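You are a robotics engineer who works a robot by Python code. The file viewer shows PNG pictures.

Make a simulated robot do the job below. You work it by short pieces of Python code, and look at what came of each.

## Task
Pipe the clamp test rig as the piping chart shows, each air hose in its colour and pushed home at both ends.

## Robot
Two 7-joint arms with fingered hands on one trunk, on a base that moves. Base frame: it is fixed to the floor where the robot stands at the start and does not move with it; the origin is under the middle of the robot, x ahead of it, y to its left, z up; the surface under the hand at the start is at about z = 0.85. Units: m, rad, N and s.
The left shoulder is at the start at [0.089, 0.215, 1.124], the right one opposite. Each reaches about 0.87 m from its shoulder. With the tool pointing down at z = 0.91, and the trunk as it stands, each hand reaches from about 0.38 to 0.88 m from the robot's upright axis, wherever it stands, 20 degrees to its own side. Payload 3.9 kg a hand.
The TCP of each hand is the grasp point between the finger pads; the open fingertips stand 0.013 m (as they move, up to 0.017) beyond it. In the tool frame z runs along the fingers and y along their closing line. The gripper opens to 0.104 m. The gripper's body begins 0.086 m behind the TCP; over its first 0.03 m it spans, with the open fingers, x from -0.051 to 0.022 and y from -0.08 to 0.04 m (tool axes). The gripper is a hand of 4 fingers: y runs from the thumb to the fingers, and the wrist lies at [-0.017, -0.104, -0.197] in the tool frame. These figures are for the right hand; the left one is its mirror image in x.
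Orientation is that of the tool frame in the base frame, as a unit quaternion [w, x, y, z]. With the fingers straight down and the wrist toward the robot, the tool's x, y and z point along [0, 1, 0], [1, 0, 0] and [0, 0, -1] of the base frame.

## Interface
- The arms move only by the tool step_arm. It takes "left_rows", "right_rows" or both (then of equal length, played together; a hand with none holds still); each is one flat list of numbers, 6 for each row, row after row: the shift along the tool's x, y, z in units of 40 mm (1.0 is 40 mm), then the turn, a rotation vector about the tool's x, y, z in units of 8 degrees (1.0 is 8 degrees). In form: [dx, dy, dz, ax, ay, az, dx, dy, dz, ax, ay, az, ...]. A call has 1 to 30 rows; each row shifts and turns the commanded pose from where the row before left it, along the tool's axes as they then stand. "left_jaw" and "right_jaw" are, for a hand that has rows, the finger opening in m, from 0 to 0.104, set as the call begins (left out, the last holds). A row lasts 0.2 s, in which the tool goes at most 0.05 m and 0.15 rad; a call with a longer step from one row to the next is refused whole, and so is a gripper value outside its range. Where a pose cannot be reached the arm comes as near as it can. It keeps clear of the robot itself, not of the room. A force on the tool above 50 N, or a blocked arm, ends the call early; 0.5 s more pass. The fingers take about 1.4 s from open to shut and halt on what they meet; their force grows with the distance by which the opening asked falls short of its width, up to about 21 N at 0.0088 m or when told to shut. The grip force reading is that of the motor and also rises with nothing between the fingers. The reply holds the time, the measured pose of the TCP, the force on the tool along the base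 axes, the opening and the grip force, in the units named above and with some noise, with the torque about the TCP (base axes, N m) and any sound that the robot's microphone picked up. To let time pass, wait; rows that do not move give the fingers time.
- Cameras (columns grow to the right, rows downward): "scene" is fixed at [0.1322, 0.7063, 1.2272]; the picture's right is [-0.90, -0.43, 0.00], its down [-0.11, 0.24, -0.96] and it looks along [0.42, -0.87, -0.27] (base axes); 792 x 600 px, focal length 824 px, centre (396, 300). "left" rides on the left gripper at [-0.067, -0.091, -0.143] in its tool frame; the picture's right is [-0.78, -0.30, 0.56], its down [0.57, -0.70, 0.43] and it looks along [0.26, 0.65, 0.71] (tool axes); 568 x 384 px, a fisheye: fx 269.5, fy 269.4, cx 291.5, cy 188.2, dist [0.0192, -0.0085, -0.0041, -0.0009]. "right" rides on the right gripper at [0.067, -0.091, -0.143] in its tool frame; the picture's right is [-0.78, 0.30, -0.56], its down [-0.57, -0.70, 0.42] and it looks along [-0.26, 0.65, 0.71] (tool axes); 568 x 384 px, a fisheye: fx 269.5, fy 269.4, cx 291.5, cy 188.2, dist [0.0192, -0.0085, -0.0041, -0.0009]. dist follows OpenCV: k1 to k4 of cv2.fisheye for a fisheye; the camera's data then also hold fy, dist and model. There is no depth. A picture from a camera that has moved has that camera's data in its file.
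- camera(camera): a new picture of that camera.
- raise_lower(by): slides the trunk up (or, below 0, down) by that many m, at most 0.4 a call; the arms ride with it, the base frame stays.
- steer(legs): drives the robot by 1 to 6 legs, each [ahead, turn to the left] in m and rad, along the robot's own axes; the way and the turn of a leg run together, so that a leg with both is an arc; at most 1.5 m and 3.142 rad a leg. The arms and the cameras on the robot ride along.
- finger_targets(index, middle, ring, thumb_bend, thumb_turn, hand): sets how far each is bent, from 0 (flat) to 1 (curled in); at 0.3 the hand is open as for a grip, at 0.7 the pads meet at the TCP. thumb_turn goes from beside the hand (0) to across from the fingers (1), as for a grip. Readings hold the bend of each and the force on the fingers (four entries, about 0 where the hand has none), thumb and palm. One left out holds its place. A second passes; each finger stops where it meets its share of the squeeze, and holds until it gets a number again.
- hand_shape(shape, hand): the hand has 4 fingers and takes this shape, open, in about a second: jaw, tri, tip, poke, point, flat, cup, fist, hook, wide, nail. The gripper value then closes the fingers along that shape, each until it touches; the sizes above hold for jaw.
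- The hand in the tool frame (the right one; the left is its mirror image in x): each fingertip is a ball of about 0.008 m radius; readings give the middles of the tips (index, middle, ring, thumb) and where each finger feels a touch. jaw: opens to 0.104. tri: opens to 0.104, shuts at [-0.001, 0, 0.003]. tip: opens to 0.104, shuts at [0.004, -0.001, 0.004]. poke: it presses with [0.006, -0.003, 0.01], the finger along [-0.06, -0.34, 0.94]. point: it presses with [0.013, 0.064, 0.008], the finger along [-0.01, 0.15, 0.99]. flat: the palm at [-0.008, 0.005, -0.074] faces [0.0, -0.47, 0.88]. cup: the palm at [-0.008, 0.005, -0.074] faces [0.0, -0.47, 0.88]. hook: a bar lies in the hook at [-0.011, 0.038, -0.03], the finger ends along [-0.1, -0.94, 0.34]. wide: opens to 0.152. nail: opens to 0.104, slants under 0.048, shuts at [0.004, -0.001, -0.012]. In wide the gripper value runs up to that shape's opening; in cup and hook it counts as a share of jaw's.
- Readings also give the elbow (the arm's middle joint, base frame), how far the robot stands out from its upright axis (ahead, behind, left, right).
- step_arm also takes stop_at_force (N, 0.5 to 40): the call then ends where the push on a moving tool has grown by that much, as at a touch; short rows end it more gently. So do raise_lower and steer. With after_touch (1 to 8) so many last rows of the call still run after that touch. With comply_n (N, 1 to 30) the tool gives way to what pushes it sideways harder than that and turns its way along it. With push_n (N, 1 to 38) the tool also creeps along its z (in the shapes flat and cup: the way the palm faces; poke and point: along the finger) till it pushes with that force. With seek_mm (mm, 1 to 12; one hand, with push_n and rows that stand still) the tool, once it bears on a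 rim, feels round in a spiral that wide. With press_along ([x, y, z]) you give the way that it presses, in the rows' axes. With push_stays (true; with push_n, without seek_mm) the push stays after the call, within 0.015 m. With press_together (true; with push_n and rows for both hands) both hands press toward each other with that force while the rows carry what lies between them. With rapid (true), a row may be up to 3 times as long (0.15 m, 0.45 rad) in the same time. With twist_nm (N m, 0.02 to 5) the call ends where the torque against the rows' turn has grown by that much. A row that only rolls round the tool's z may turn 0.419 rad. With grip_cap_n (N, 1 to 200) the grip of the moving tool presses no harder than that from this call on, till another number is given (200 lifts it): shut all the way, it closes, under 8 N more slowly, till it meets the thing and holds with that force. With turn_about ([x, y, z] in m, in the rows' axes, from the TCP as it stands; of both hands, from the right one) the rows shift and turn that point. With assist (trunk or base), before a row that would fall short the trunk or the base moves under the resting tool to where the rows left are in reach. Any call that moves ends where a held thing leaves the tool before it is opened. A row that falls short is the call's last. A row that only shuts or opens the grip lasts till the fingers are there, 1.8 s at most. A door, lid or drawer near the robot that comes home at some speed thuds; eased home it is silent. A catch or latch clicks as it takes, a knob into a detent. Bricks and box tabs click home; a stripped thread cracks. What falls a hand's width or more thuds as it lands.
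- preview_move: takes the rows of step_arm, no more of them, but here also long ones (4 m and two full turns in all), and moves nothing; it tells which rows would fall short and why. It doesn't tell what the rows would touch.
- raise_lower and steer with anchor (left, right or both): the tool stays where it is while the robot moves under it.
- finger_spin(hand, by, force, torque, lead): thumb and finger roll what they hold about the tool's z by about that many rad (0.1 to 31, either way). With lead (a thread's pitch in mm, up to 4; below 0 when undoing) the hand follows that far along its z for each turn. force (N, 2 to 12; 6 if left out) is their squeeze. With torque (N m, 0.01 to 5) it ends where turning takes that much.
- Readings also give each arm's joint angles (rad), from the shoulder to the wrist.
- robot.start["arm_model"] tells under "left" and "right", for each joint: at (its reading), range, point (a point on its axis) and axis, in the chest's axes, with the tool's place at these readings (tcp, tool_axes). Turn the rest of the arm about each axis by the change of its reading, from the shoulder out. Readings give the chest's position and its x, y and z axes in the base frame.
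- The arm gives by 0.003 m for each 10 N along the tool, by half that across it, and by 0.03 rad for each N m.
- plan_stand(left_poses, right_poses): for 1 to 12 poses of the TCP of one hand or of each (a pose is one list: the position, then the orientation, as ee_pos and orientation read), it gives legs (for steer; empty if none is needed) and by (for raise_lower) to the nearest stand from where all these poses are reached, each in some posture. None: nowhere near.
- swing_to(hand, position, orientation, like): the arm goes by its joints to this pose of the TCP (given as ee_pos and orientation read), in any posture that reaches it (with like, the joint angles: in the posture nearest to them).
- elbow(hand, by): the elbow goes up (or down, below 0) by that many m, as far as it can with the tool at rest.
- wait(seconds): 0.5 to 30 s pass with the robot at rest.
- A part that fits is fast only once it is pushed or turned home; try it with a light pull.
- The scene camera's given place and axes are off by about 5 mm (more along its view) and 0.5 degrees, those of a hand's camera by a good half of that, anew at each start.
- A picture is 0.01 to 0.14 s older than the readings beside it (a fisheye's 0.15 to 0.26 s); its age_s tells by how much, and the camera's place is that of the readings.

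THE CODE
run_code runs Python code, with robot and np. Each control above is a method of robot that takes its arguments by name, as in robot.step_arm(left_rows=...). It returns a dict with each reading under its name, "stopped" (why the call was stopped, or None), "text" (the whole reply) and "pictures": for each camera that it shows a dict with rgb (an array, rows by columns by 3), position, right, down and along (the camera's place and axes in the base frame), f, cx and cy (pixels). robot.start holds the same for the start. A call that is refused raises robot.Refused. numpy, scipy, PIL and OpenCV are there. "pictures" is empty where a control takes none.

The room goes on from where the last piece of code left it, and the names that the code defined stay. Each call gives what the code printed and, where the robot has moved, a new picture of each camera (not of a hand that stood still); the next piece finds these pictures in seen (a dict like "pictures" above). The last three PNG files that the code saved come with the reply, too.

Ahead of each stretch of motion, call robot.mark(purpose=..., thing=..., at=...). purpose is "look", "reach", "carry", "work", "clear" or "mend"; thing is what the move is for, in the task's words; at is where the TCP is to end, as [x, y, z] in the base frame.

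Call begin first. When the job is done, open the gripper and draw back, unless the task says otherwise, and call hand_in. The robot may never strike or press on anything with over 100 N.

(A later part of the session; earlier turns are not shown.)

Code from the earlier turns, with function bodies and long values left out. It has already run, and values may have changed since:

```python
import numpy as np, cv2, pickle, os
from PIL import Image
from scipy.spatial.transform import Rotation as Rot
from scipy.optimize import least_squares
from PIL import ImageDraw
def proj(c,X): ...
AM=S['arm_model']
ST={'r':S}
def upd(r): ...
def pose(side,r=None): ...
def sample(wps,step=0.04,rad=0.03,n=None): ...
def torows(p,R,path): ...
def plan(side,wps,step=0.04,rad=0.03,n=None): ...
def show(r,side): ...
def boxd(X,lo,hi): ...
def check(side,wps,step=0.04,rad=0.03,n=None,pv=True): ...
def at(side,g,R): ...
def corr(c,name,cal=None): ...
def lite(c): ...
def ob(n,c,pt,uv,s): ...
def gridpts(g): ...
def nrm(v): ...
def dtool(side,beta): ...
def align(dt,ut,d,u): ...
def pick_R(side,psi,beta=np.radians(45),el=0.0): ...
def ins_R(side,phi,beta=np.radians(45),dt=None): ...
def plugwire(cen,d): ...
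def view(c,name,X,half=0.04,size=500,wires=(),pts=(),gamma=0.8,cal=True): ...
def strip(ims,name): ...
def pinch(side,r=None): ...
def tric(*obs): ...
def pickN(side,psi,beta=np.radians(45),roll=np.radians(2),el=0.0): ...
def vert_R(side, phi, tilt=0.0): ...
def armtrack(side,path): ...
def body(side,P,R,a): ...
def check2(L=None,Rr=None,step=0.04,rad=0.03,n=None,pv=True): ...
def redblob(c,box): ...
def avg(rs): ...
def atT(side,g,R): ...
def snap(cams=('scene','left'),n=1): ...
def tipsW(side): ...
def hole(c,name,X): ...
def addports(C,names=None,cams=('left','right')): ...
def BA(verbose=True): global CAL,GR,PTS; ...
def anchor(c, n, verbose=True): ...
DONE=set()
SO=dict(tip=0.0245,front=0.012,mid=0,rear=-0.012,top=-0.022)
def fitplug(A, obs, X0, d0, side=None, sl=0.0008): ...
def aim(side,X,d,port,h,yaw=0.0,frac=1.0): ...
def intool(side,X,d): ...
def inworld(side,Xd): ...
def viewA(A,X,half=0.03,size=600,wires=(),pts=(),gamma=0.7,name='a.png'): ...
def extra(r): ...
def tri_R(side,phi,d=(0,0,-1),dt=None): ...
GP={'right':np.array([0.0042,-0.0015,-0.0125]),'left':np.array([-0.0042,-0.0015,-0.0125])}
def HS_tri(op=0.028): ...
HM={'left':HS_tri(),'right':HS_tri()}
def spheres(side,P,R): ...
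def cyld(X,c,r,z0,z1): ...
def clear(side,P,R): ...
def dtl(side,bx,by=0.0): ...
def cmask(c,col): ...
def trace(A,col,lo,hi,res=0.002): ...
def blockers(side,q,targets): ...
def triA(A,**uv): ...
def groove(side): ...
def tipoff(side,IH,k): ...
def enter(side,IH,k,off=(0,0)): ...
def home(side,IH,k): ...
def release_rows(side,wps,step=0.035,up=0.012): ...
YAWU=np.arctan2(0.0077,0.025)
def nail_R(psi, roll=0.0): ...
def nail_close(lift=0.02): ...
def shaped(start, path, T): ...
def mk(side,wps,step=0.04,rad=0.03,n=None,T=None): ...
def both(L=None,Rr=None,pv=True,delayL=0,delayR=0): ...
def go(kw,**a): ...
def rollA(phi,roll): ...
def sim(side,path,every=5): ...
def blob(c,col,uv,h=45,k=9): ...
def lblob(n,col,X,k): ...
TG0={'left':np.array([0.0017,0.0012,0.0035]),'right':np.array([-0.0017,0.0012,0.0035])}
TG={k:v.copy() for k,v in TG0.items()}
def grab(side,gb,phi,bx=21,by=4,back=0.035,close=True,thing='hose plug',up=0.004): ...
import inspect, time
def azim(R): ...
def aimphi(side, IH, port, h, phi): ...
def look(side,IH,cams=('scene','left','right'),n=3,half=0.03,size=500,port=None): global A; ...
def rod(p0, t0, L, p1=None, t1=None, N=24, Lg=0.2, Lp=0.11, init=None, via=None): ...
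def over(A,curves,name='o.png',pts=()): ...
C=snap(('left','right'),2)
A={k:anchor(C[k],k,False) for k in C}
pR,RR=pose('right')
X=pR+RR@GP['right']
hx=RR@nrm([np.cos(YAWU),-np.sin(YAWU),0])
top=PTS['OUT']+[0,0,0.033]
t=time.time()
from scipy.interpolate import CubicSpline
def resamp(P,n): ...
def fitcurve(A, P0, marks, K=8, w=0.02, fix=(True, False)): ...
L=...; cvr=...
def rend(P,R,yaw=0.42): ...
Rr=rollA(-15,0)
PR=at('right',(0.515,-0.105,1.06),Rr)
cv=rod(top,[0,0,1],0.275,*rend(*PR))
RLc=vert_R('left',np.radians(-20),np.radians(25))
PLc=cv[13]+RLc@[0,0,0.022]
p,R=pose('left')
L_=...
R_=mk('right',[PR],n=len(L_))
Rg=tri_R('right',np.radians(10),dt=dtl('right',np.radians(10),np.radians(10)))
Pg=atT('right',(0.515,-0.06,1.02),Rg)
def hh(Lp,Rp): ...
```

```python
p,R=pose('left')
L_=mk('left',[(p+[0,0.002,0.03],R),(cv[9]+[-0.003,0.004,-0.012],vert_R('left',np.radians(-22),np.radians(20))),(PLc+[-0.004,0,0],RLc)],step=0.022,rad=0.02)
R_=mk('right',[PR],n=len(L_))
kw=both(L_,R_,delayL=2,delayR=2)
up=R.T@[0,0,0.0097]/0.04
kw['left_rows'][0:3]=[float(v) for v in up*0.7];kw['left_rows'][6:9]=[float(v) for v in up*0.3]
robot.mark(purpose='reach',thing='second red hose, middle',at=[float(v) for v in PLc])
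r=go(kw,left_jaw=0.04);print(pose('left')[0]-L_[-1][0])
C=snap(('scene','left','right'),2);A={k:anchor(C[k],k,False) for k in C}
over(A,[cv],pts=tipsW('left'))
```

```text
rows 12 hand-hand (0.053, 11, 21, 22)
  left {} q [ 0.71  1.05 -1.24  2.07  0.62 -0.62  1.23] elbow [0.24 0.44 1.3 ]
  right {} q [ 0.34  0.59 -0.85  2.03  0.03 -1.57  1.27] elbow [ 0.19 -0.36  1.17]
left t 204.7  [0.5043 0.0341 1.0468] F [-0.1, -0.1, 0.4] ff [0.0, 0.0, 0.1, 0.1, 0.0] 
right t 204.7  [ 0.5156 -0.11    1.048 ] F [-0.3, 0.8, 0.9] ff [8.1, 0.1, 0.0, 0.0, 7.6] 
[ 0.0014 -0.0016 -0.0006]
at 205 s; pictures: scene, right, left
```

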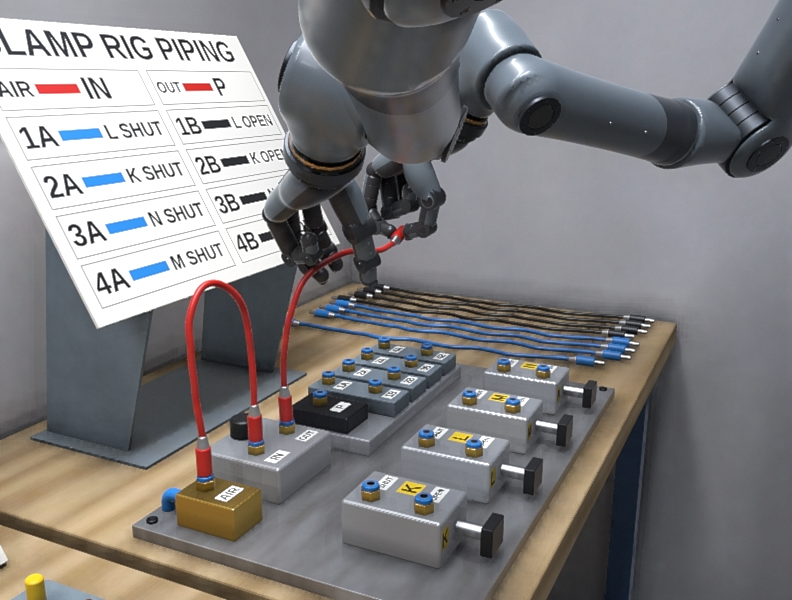

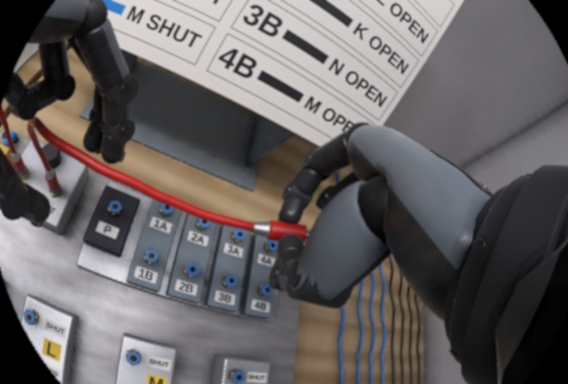

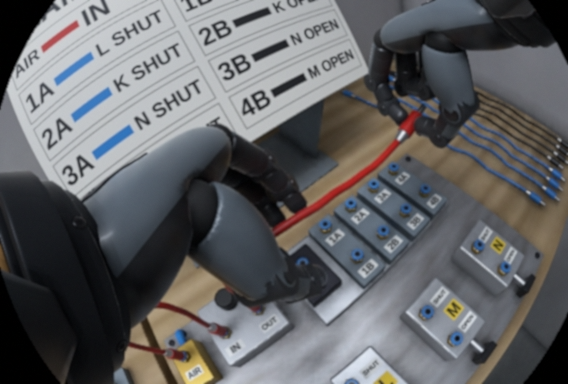

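```python
cvr,L=fitcurve(A,cv,{'scene':[(284,370),(284,340),(289,305),(298,285),(315,268),(335,256),(350,251),(385,245)],'left':[(280,228),(320,203),(360,175),(392,146)],'right':[(40,128),(70,150),(110,172),(160,200),(200,215),(245,226)]},fix=(True,True))
print(L);print(np.round(cvr[::2],3));over(A,[cvr],name='o2.png',pts=tipsW('left'))
p,R=pose('left');print(np.round((cvr[8:18]-p)@R*1000))
for Lg in (0.2,0.16,0.13,0.11):
    c_=rod(top,[0,0,1],L,*rend(*pose('right'),0.4),Lg=Lg);print(Lg,np.round(np.abs(c_-cvr).max(0),3))
```

```text
0.27683794578653986
[[ 0.537  0.095  0.943]
 [ 0.537  0.097  0.966]
 [ 0.535  0.098  0.989]
 [ 0.533  0.097  1.012]
 [ 0.528  0.091  1.033]
 [ 0.521  0.077  1.05 ]
 [ 0.513  0.057  1.059]
 [ 0.508  0.035  1.062]
 [ 0.506  0.012  1.063]
 [ 0.505 -0.011  1.06 ]
 [ 0.505 -0.034  1.057]
 [ 0.506 -0.057  1.056]
 [ 0.509 -0.08   1.058]]
[[ 61.   3. -14.]
 [ 51.   2. -19.]
 [ 40.   1. -22.]
 [ 29.   0. -23.]
 [ 17.   1. -21.]
 [  6.   2. -19.]
 [ -5.   3. -15.]
 [-15.   6. -11.]
 [-25.   9.  -6.]
 [-35.  12.  -0.]]
0.2 [0.003 0.005 0.011]
0.16 [0.003 0.005 0.011]
0.13 [0.003 0.004 0.01 ]
0.11 [0.005 0.004 0.009]
at 205 s; pictures: none, as the robot has not moved
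```

```python
robot.mark(purpose='reach',thing='second red hose, middle',at=[float(v) for v in pose('left')[0]])
r=upd(robot.step_arm(left_rows=[0]*6,left_jaw=0.001));print(r['t'],r['left_finger forces'],r['left_opening'])
HM['left']=HS_tri(0.004)
robot.mark(purpose='reach',thing='second red hose, second plug',at=[0.51,-0.07,1.01])
r=upd(robot.hand_shape(shape='tri',hand='right'));print(r['t'],r['right_opening'],r.get('heard'))
HM['right']=HS_tri(0.1)
ims=[]
for i in range(3):
    C=snap(('scene','left','right'),1);A={k:anchor(C[k],k,False) for k in C}
    viewA(A,np.array([0.508,-0.06,1.01]),0.06,450,name='a%d.png'%i)
```

```text
207.2 [0.0, 0.0, 0.1, 0.0, 0.1, 0.0] 0.0002
208.2 0.0937 None
scene box 330 228 scale 4.018
left box 315 124 scale 3.462
right box 118 159 scale 2.812
scene box 330 228 scale 4.018
left box 315 124 scale 3.462
right box 118 159 scale 2.812
scene box 330 228 scale 4.018
left box 315 124 scale 3.462
right box 117 158 scale 2.778
at 212 s; pictures: scene, right, left, a0.png, a1.png, a2.png
```

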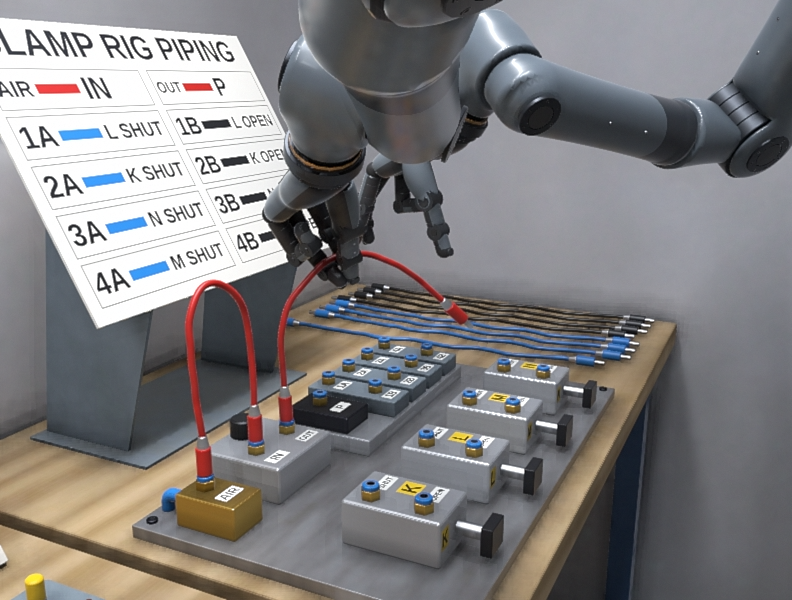

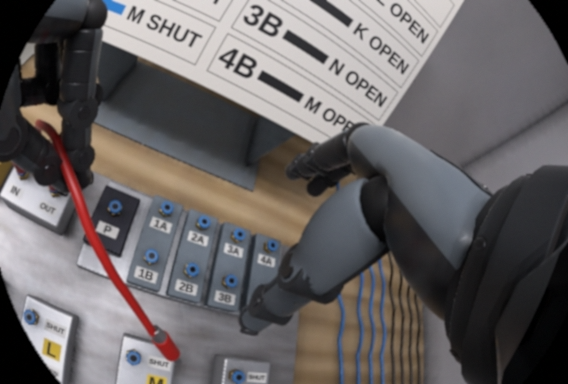

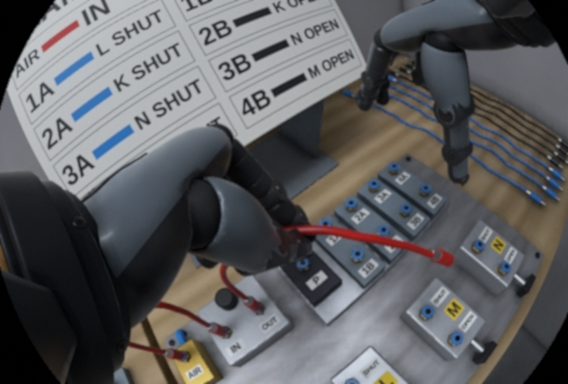

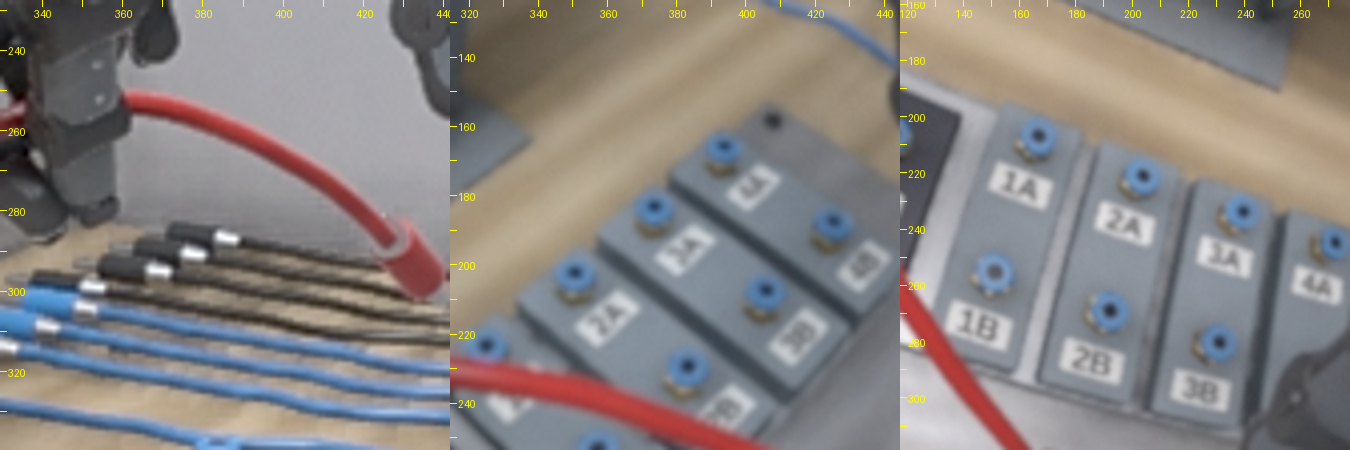

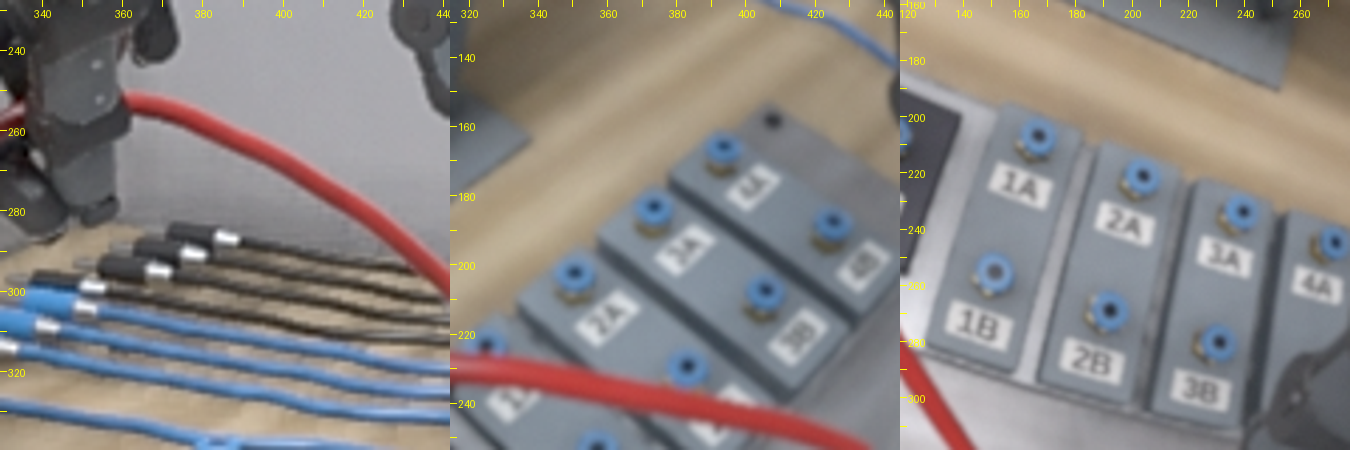

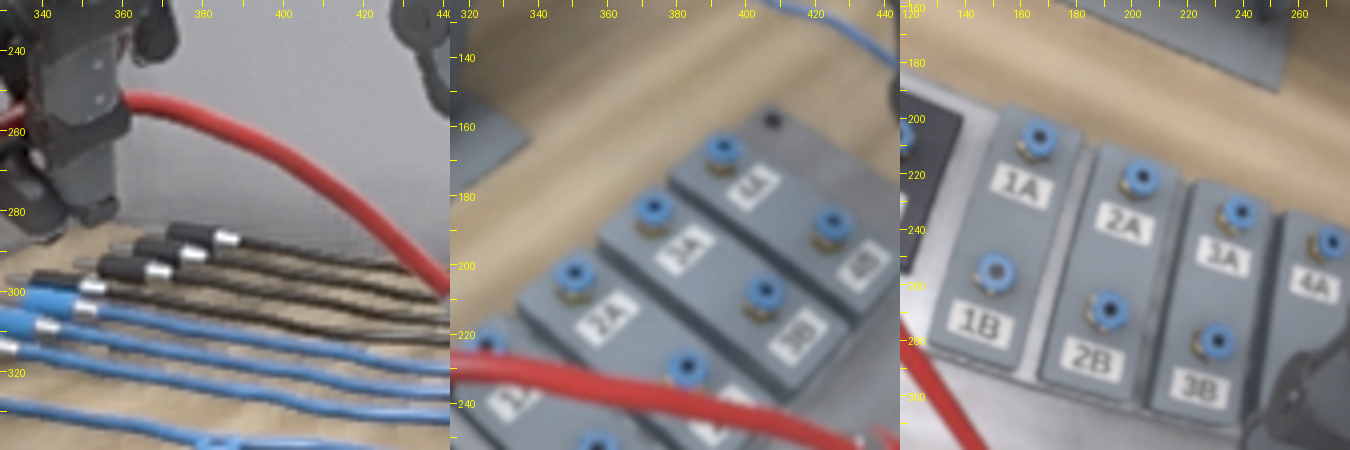

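```python
C=snap(('scene','left','right'),3);A={k:anchor(C[k],k,False) for k in C}
X=triA(A,scene=(457,313),left=(445,258),right=(168,348))
viewA(A,X,0.035,550)
```

```text
tri [ 0.4263 -0.0588  0.9896] [array([-0.2,  0.1]), array([-0.3, -0.4]), array([-0.1,  0.9])]
scene box 423 280 scale 8.333
left box 407 220 scale 7.432
right box 122 303 scale 6.111
at 212 s; pictures: a.png
```

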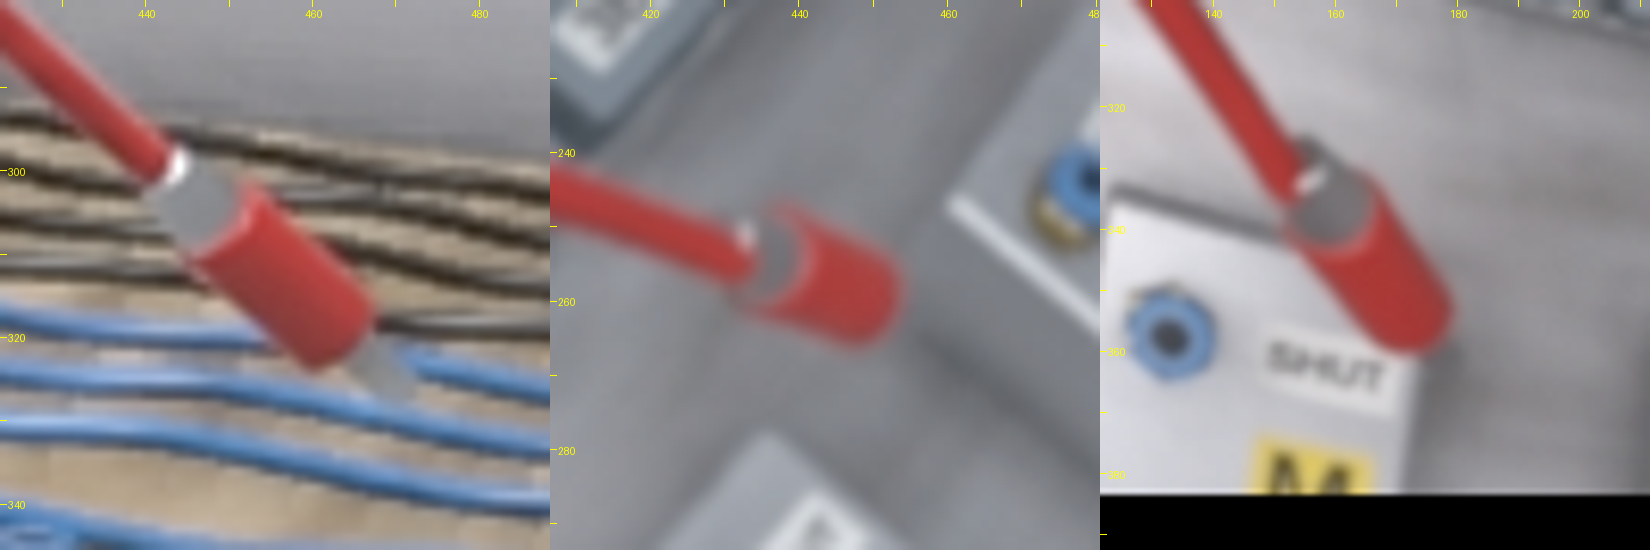

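```python
X,d=fitplug(A,[('scene','tip',(471,326),.8),('scene','front',(463,318.5),.5),('scene','rear',(449.5,306.3),.5),('scene','top',(443,300.5),.7),('left','rear',(438,254.5),.8),('left','front',(447.5,259),.8),('right','rear',(159.5,337.5),.8),('right','front',(171.5,353),.8),('right','top',(154.5,331),1)],X,[-0.5,-0.4,-0.7])
viewA(A,X,0.035,450,plugwire(X,d))
TG['right']=TG0['right'].copy();HM['right']=HS_tri(0.04)
for phi in (-50,-35,-20,0,20,40):
  for bx,by in ((10,10),(20,10)):
    Rg=tri_R('right',np.radians(phi),d,dtl('right',np.radians(bx),np.radians(by)));Pg=atT('right',X-0.004*d,Rg)
    tr=armtrack('right',mk('right',[Pg]))[-1]
    print(phi,bx,by,'z',np.round(Rg[:,2],2),'hh',hh(pose('left'),Pg),np.round(tr[0],2),tr[3],{k:v for k,v in clear('right',*Pg).items() if v[0]<0.03})
```

```text
res [-1.5  0.5 -1.2  1.5 -2.2 -1.  -0.8 -0.6 -1.2  0.8  2.   0.7  0.5  1.9  1.8  2.2 -0.6  0.3  0.2  0.3]
centre [ 0.4273 -0.0576  0.9903] dir [-0.436 -0.574 -0.693] tip [ 0.4164 -0.0719  0.973 ]
scene box 422 279 scale 6.818
left box 405 219 scale 5.921
right box 121 302 scale 5.0
-50 10 10 z [-0.21 -0.59 -0.78] hh (0.01, (np.int64(19), np.int64(20))) [ 0.17 -0.27 -0.78  1.2  -1.05 -1.98  1.16] True {}
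-50 20 10 z [-0.11 -0.48 -0.87] hh (0.023, (np.int64(22), np.int64(20))) [ 0.16 -0.12 -0.91  1.41 -0.88 -1.98  1.27] True {}
-35 10 10 z [-0.22 -0.56 -0.8 ] hh (0.013, (np.int64(19), np.int64(20))) [ 0.19 -0.16 -0.87  1.36 -0.86 -1.98  1.05] True {}
-35 20 10 z [-0.14 -0.43 -0.89] hh (0.006, (np.int64(22), np.int64(20))) [ 0.2  -0.   -0.96  1.56 -0.67 -1.98  1.19] True {}
-20 10 10 z [-0.23 -0.52 -0.82] hh (-0.004, (np.int64(22), np.int64(20))) [ 0.22 -0.05 -0.92  1.5  -0.66 -1.98  0.95] True {}
-20 20 10 z [-0.19 -0.38 -0.91] hh (-0.005, (np.int64(22), np.int64(20))) [ 0.27  0.12 -1.01  1.69 -0.42 -1.98  1.14] True {}
0 10 10 z [-0.27 -0.47 -0.84] hh (-0.019, (np.int64(22), np.int64(20))) [ 0.32  0.13 -0.99  1.69 -0.29 -1.98  0.88] True {}
0 20 10 z [-0.27 -0.31 -0.91] hh (0.001, (np.int64(22), np.int64(20))) [ 0.44  0.37 -1.1   1.87  0.06 -1.93  1.19] True {}
20 10 10 z [-0.33 -0.42 -0.85] hh (-0.0, (np.int64(21), np.int64(20))) [ 0.52  0.41 -1.1   1.88  0.27 -1.87  0.91] True {}
20 20 10 z [-0.38 -0.25 -0.89] hh (0.032, (np.int64(21), np.int64(20))) [ 0.45  0.46 -1.    1.94  0.34 -1.78  0.95] True {}
40 10 10 z [-0.42 -0.37 -0.83] hh (0.021, (np.int64(12), np.int64(3))) [ 0.55  0.5  -0.99  1.9   0.64 -1.71  0.58] True {}
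40 20 10 z [-0.52 -0.23 -0.82] hh (0.024, (np.int64(0), np.int64(3))) [ 0.5   0.52 -0.89  1.89  0.75 -1.66  0.6 ] True {}
at 212 s; pictures: a.png
```

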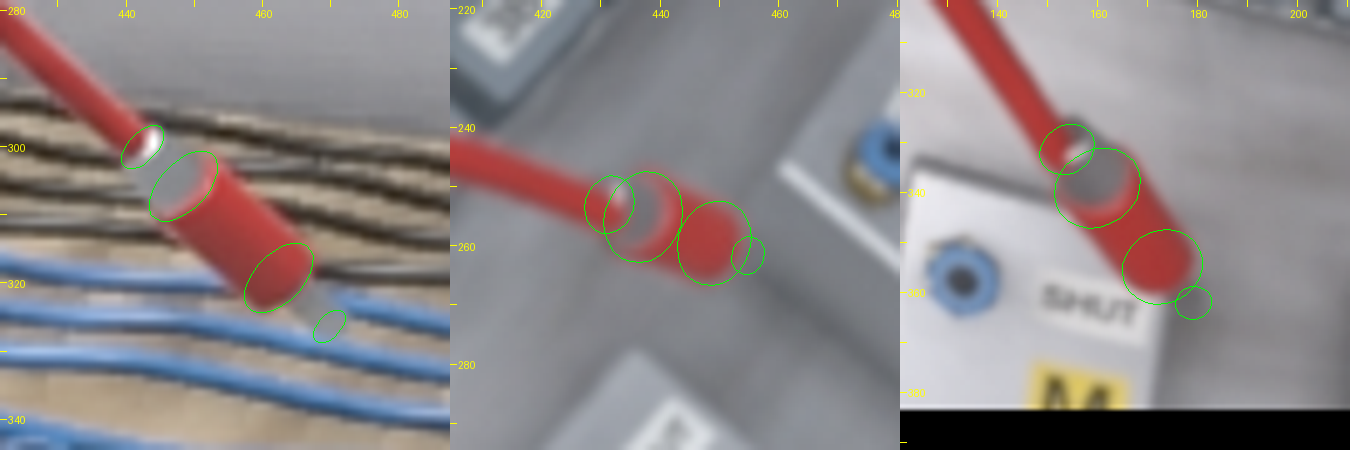

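```python
pL,RL=pose('left');cr=pL+RL@[0,0.002,-0.016]
Pe=X+d*SO['top'];s=np.linspace(0,1,20)[:,None];h0=nrm([-0.5,-0.85,0.0])
B=(1-s)**3*cr+3*(1-s)**2*s*(cr+h0*0.045)+3*(1-s)*s*s*(Pe-d*0.045)+s**3*Pe
over(A,[B],name='a.png')
def hosec(side,P,B):
    Xs,rs=spheres(side,*P);D=np.linalg.norm(Xs[:,None]-B[None],axis=2)-rs[:,None]-0.003;return round(float(D.min()),3),int(D.min(1).argmin())
rg=np.array(AM['right']['range'])
for phi in (-10,5,20,35):
  for bx,by in ((22,4),(28,4),(28,10),(34,6)):
    Rg=tri_R('right',np.radians(phi),d,dtl('right',np.radians(bx),np.radians(by)));Pg=atT('right',X-0.004*d,Rg)
    tr=armtrack('right',mk('right',[Pg]))[-1];m=np.minimum(tr[0]-rg[:,0],rg[:,1]-tr[0])
    print(phi,bx,by,'z',np.round(Rg[:,2],2),'hh',hh(pose('left'),Pg)[0],'margin %.2f'%m.min(),'hose',hosec('right',Pg,B))
```

```text
-10 22 4 z [-0.3  -0.28 -0.91] hh -0.013 margin 0.03 hose (0.014, 3)
-10 28 4 z [-0.28 -0.19 -0.94] hh 0.005 margin 0.06 hose (0.019, 0)
-10 28 10 z [-0.2  -0.21 -0.96] hh 0.015 margin 0.11 hose (0.018, 0)
-10 34 6 z [-0.22 -0.1  -0.97] hh 0.027 margin 0.15 hose (0.018, 0)
5 22 4 z [-0.38 -0.25 -0.89] hh 0.005 margin 0.08 hose (0.012, 3)
5 28 4 z [-0.37 -0.15 -0.92] hh 0.021 margin 0.14 hose (0.019, 0)
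5 28 10 z [-0.29 -0.16 -0.94] hh 0.032 margin 0.20 hose (0.018, 0)
5 34 6 z [-0.33 -0.05 -0.94] hh 0.02 margin 0.23 hose (0.018, 0)
20 22 4 z [-0.46 -0.22 -0.86] hh 0.017 margin 0.17 hose (0.01, 3)
20 28 4 z [-0.48 -0.12 -0.87] hh 0.015 margin 0.22 hose (0.018, 3)
20 28 10 z [-0.41 -0.12 -0.91] hh 0.027 margin 0.30 hose (0.018, 3)
20 34 6 z [-0.47 -0.02 -0.88] hh 0.026 margin 0.31 hose (0.018, 0)
35 22 4 z [-0.57 -0.22 -0.79] hh 0.022 margin 0.25 hose (0.006, 3)
35 28 4 z [-0.6  -0.13 -0.79] hh 0.03 margin 0.28 hose (0.015, 3)
35 28 10 z [-0.54 -0.1  -0.84] hh 0.034 margin 0.37 hose (0.015, 3)
35 34 6 z [-0.61 -0.02 -0.79] hh 0.038 margin 0.35 hose (0.018, 0)
at 212 s; pictures: none, as the robot has not moved
```

```python
def grabpose(side,X,d,phi,bx,by,up=0.004):
    TG[side]=TG0[side].copy()
    Rg=tri_R(side,np.radians(phi),d,dtl(side,np.radians(bx),np.radians(by)));P,_=atT(side,X-up*np.array(d),Rg)
    return P,Rg,Rg[:,0]*(1 if side=='left' else -1)
def near(side,X,d,n=1,cams=None):
    global A
    C=snap(cams or ('scene',side),n);A={k:anchor(C[k],k,False) for k in C}
    viewA(A,X,0.035,500,plugwire(X,d),tipsW(side)[[0,1,3]])
def shut(side):
    r=upd(robot.step_arm(**{side+'_rows':[0]*6,side+'_jaw':0.0},grip_cap_n=200));ff=r[side+'_finger forces'];print('t',r['t'],'grip',ff,r[side+'_fingertips'])
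    HM[side]=HS_tri(0.004);ST['held']=ff[0]>2 and ff[1]>2 and ff[4]>4;TG[side]=groove(side);return ST['held']
P,Rg,ring=grabpose('right',X,d,15,27,10)
HM['right']=HS_tri(0.04)
R_=mk('right',[(P+0.045*ring+[0.005,0,0.012],Rg),(P,Rg)],step=0.025,rad=0.018)
print([hosec('right',a,np.r_[B,[X,X+d*0.02]])[0] for a in R_])
kw=both(None,R_)
robot.mark(purpose='reach',thing='second red hose, second plug',at=[float(v) for v in P])
r=go(kw,right_jaw=0.033);print(pose('right')[0]-P)
near('right',X,d,cams=('scene','left','right'))
```

```text
[0.068, 0.065, 0.059, 0.054, 0.05, 0.046, 0.043, 0.036, 0.02, 0.017, 0.017]
rows 11 hand-hand (0.028, 10, 21, 22)
  right {} q [ 0.4   0.47 -0.97  1.98  0.3  -1.75  1.05] elbow [ 0.21 -0.32  1.16]
right t 214.8  [ 0.4298 -0.0524  0.9976] F [0.8, -0.3, -0.7] ff [0.0, 0.0, 0.0, 0.1, 0.1] 
[0.0007 0.0007 0.0011]
scene box 422 279 scale 7.576
left box 405 219 scale 6.579
right box 235 193 scale 5.208
at 215 s; pictures: scene, right, a.png
```

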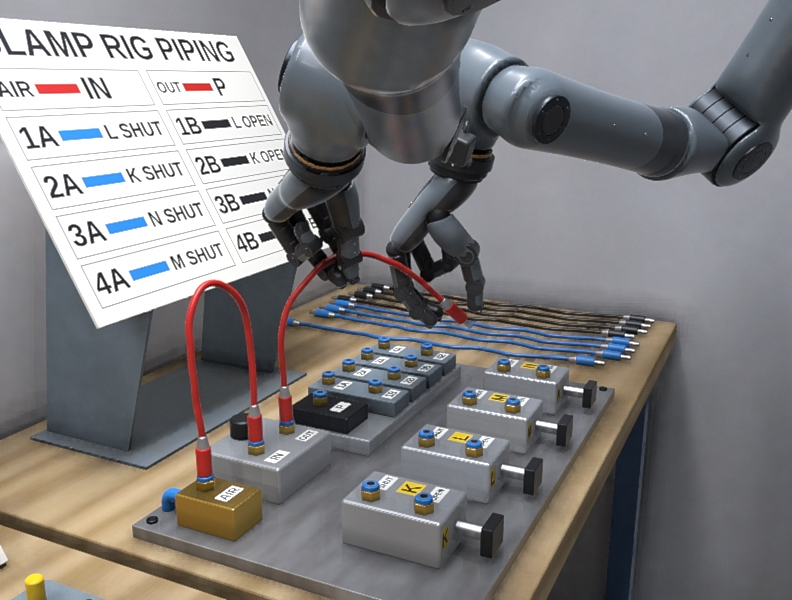

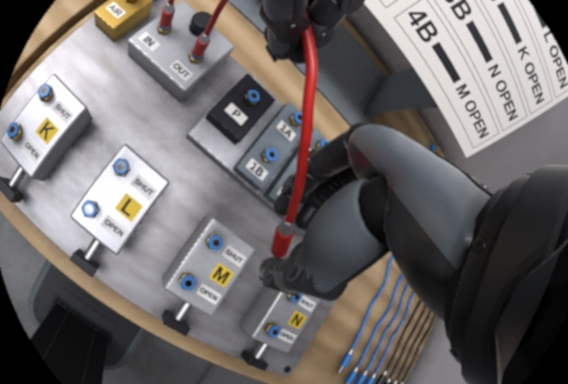

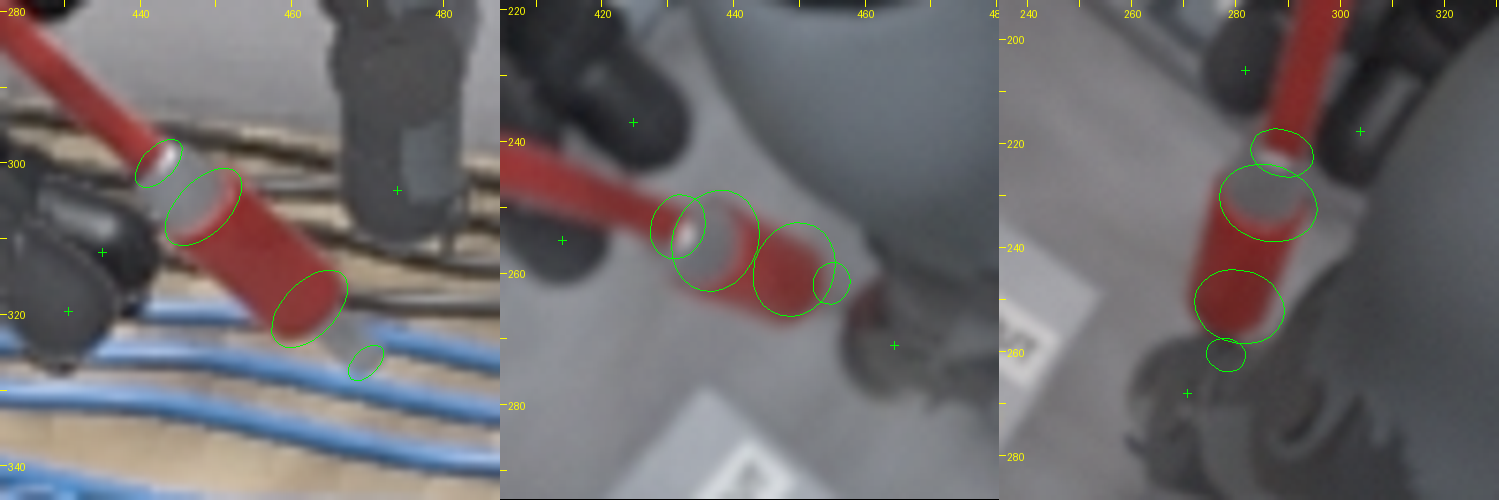

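```python
print(shut('right'))
IHR=(np.array([-0.002,0.002,0.007]),nrm([-0.2,-0.17,0.96]))
X,d=look('right',IHR)
```

```text
t 216.9 grip [7.7, 12.0, 0.0, 0.0, 16.7, 0.0] [[0.0069, 0.006, 0.0034], [-0.0105, 0.0078, 0.0052], [-0.0299, -0.0073, -0.0588], [0.001, -0.0099, 0.0009]]
True
scene {'tip': (np.float64(466.6), np.float64(330.4)), 'front': (np.float64(459.5), np.float64(321.1)), 'rear': (np.float64(446.2), np.float64(303.8)), 'top': (np.float64(440.6), np.float64(296.5))}
left {'tip': (np.float64(449.0), np.float64(268.3)), 'front': (np.float64(444.7), np.float64(262.9)), 'rear': (np.float64(435.6), np.float64(251.9)), 'top': (np.float64(431.3), np.float64(246.8))}
right {'tip': (np.float64(270.0), np.float64(254.9)), 'front': (np.float64(276.5), np.float64(246.8)), 'rear': (np.float64(290.4), np.float64(229.4)), 'top': (np.float64(296.9), np.float64(221.1))}
scene box 427 288 scale 8.929
left box 410 227 scale 7.812
right box 239 201 scale 6.098
at 217 s; pictures: scene, right, a.png
```

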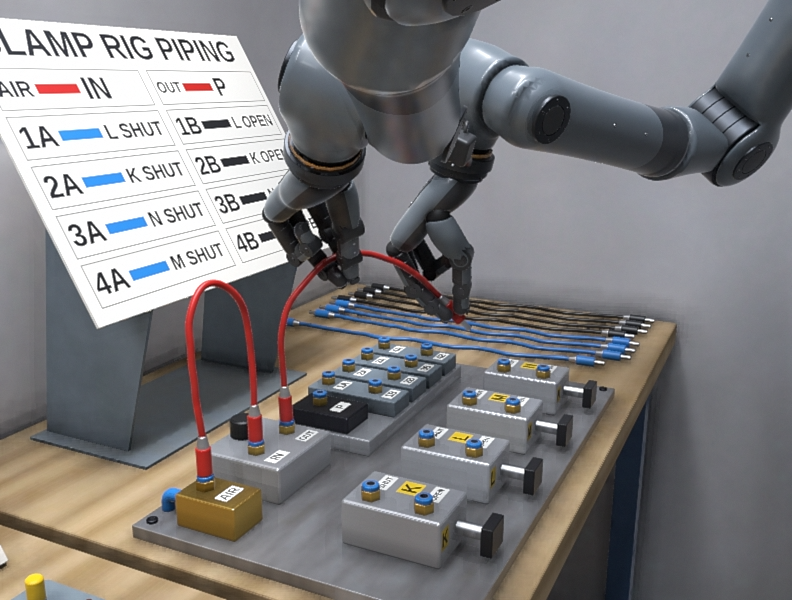

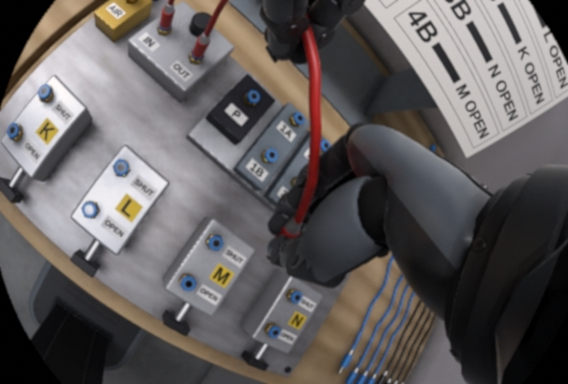

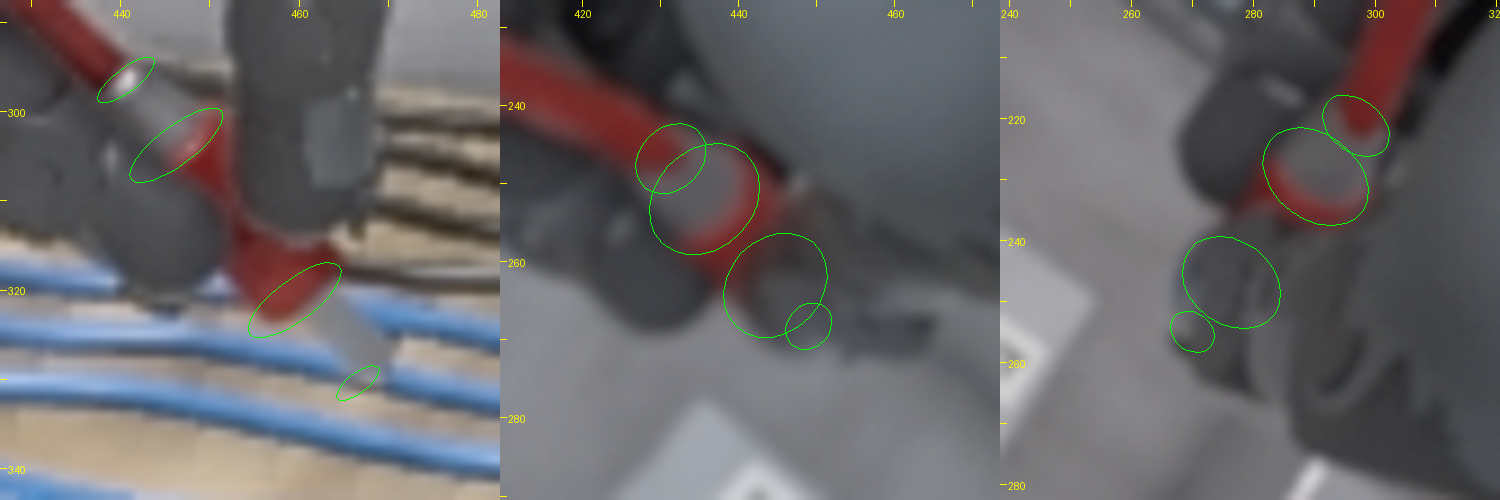

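```python
X,d=fitplug(A,[('scene','tip',(468.5,328.5),.6),('scene','front',(460.3,319),.6),('scene','rear',(447,303.3),.5),('scene','top',(440.5,296.5),.6),('left','rear',(436.5,251),.7),('left','top',(431.5,247),.8),('right','rear',(290.3,229.8),.7),('right','top',(297.3,220.7),.7)],X,d,side='right',sl=0.0007)
IHR=intool('right',X,d);SKIP={'P'}
print([ (phi,{k:v for k,v in clear('right',*aimphi('right',IHR,PTS['P'],-0.014,phi)).items() if v[0]<0.03}) for phi in (0,15,30)])
HM['left']=HS_tri(0.045)
p,R=pose('left')
L_=mk('left',[(p-0.04*R[:,2],R),((0.46,0.20,1.14),vert_R('left',np.radians(-35),np.radians(12)))],step=0.035,rad=0.03)
Pg=aimphi('right',IHR,PTS['P'],0.004,12)
R_=mk('right',[aimphi('right',IHR,PTS['P']+[-0.018,-0.014,0],0.04,12),Pg],step=0.025,rad=0.025)
kw=both(L_,R_,delayL=3,delayR=7)
robot.mark(purpose='carry',thing='second red hose to P',at=[float(v) for v in Pg[0]])
r=go(kw,left_jaw=0.045)
X,d=look('right',IHR,port='P');print(tipoff('right',IHR,'P'),groove('right'))
```

```text
res [ 0.1 -0.4  1.1  0.7 -0.7 -0.7  0.2 -0.9 -0.3  1.2 -0.1 -0.2  0.5  0.3 -0.5  0.4 -1.5 -0.1  1.1 -0.1  0.1]
in tool: centre [-2.4  0.7  6.1] dir [-0.232 -0.216  0.948]
centre [ 0.4284 -0.0557  0.9921] dir [-0.53  -0.37  -0.763] tip [ 0.4151 -0.0649  0.973 ]
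[(0, {'blocks': (0.016, 12)}), (15, {'blocks': (0.016, 12)}), (30, {'blocks': (0.016, 12), 'ports': (0.028, 13)})]
rows 20 hand-hand (0.026, 0, 21, 22)
  left {} q [ 0.93  1.74 -1.26  2.4   1.41 -0.49  0.41] elbow [0.14 0.5  1.46]
  right {} q [ 0.29  0.43 -0.98  1.62 -0.16 -0.71  1.16] elbow [ 0.18 -0.32  1.15]
left t 222.3  [0.4585 0.202  1.1406] F [0.4, -0.2, 1.1] ff [0.0, 0.1, 0.0, 0.0, 0.0] 
right t 222.3  [0.5403 0.0211 0.9446] F [0.2, 0.0, 0.2] ff [10.8, 16.0, 0.1, 0.1, 17.1] 
scene {'tip': (np.float64(321.6), np.float64(389.0)), 'front': (np.float64(321.4), np.float64(377.1)), 'rear': (np.float64(320.9), np.float64(355.0)), 'top': (np.float64(320.7), np.float64(345.7))}
left {'tip': (np.float64(365.8), np.float64(181.1)), 'front': (np.float64(364.4), np.float64(176.8)), 'rear': (np.float64(361.8), np.float64(168.3)), 'top': (np.float64(360.6), np.float64(164.6))}
right {'tip': (np.float64(271.3), np.float64(259.0)), 'front': (np.float64(277.6), np.float64(250.0)), 'rear': (np.float64(290.9), np.float64(230.9)), 'top': (np.float64(297.2), np.float64(221.8))}
scene box 292 341 scale 8.621
left box 346 157 scale 14.706
right box 240 203 scale 6.098
[-0.0026 -0.0002  0.003 ] [-0.0017  0.0004  0.0025]
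at 222 s; pictures: scene, right, left, a.png
```

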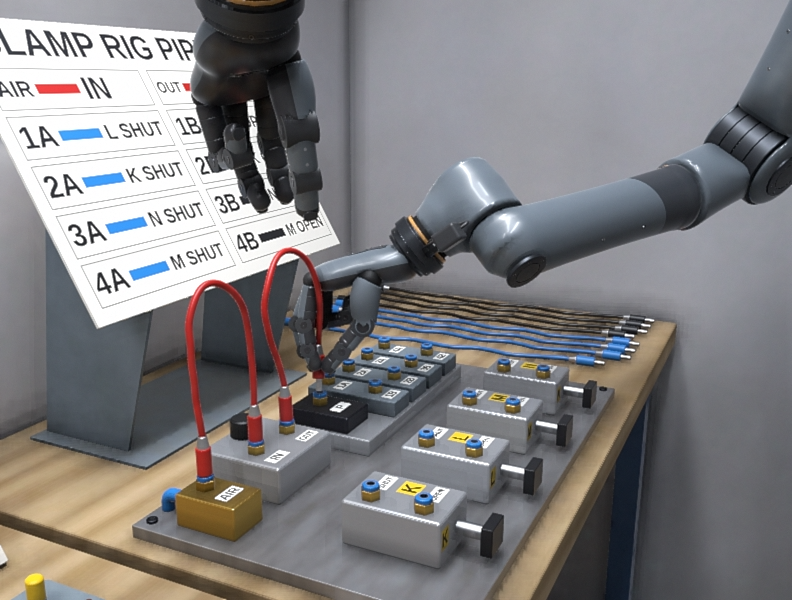

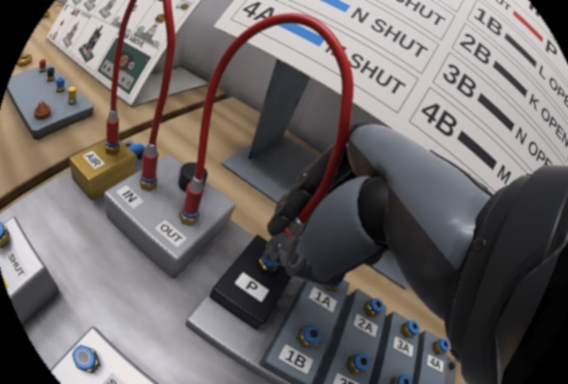

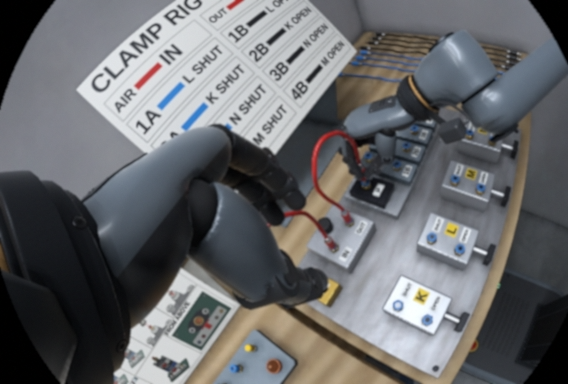

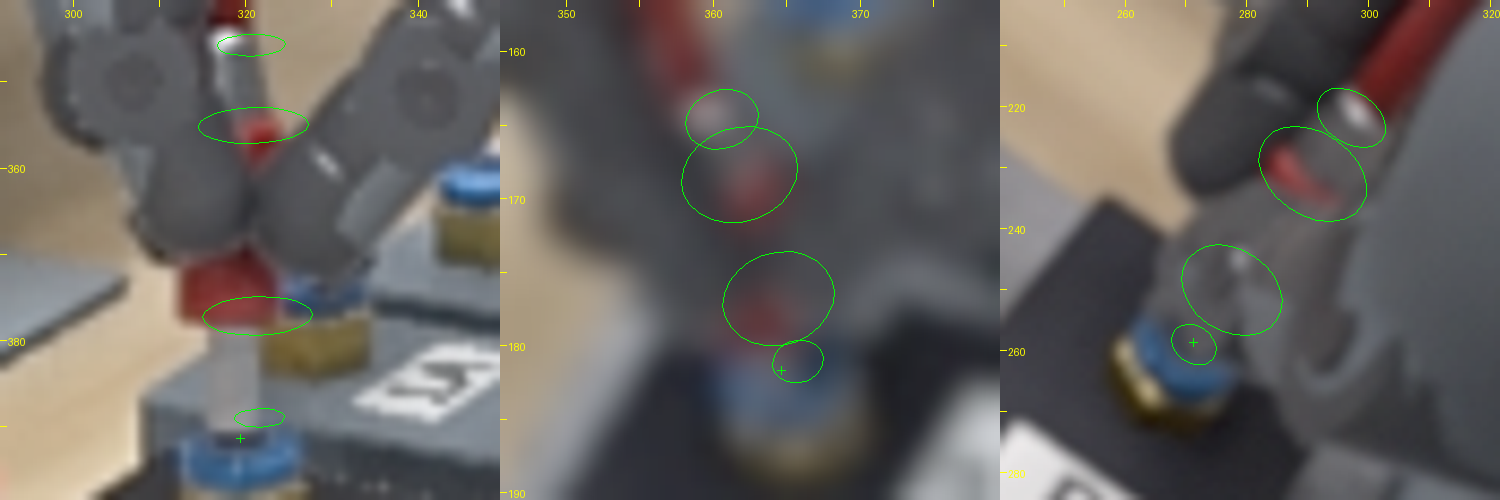

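```python
TG['right']=groove('right')
X,d=fitplug(A,[('scene','tip',(318.6,389.8),.4),('scene','front',(318.2,377.3),.4),('scene','top',(318,345.5),.6),('left','front',(363.2,177.2),.6),('left','top',(359.7,164.3),.5),('right','rear',(290,231),.8),('right','top',(297.8,221.3),.7)],X,d,side='right',sl=0.0012)
IHR=intool('right',X,d);print(np.round(tipoff('right',IHR,'P')*1000,1),pose('right')[0]-Pg[0],Rot.from_matrix(pose('right')[1]@Pg[1].T).as_rotvec(),ST['r']['right_fingertips'])
viewA(A,X+d*0.005,0.03,500,plugwire(X,d),[PTS['P']])
```

```text
res [-0.2 -0.2  1.3  1.1  2.1  0.9 -0.5  0.1  0.1  0.5  1.4 -1.9 -0.  -0.5 -2.5 -0.9 -0.1  0.  -0.1]
in tool: centre [-2.2  2.7  7.2] dir [-0.195 -0.189  0.962]
centre [0.5446 0.0216 0.9379] dir [ 0.018  0.04  -0.999] tip [0.545  0.0226 0.9129]
[-0.1  1.8  2.5] [-0.0026 -0.0001 -0.001 ] [-0.004   0.0009  0.0023] [[0.0072, 0.0054, 0.0033], [-0.0105, 0.0078, 0.0052], [-0.0304, -0.0059, -0.0635], [0.0008, -0.0088, 0.0008]]
scene box 289 342 scale 8.621
left box 345 157 scale 14.706
right box 239 201 scale 6.098
at 222 s; pictures: a.png
```

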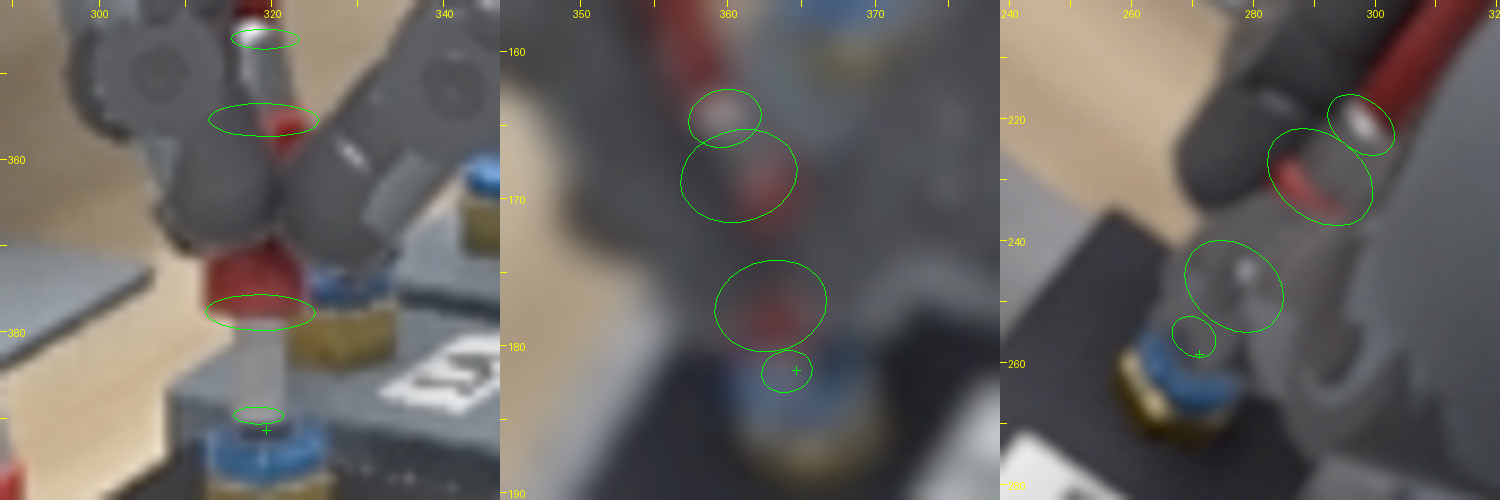

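```python
def insert(side,IH,k,thing):
    robot.mark(purpose='work',thing=thing,at=[float(v) for v in pose(side)[0]-[0,0,0.016]])
    p,R=pose(side);e=tipoff(side,IH,k)
    if np.linalg.norm(e[:2])>0.0008:
        c=np.r_[-e[:2],min(0,0.0015-e[2])]
        upd(robot.step_arm(**{side+'_rows':torows(p,R,[(p+c,R)])}));print('trim',np.round(tipoff(side,IH,k)*1000,1))
    e=enter(side,IH,k);h=None
    if e[2]<-0.004: h=home(side,IH,k)
    if h: DONE.add(k)
    return h
h=insert('right',IHR,'P','second red hose into P')
X,d=look('right',IHR,cams=('scene','right'),port='P')
```

```text
trim [2.2 0.7 0.5]
enter stopped in row 4 (ri [-1.  -1.3 -1.6] [0.2, -0.6, 1.0]
scene {'tip': (np.float64(320.9), np.float64(392.6)), 'front': (np.float64(321.1), np.float64(380.7)), 'rear': (np.float64(321.5), np.float64(358.5)), 'top': (np.float64(321.7), np.float64(349.1))}
right {'tip': (np.float64(269.3), np.float64(255.9)), 'front': (np.float64(276.0), np.float64(247.5)), 'rear': (np.float64(290.1), np.float64(229.6)), 'top': (np.float64(296.7), np.float64(221.1))}
scene box 293 346 scale 8.929
right box 238 201 scale 6.098
at 224 s; pictures: scene, right, a.png
```

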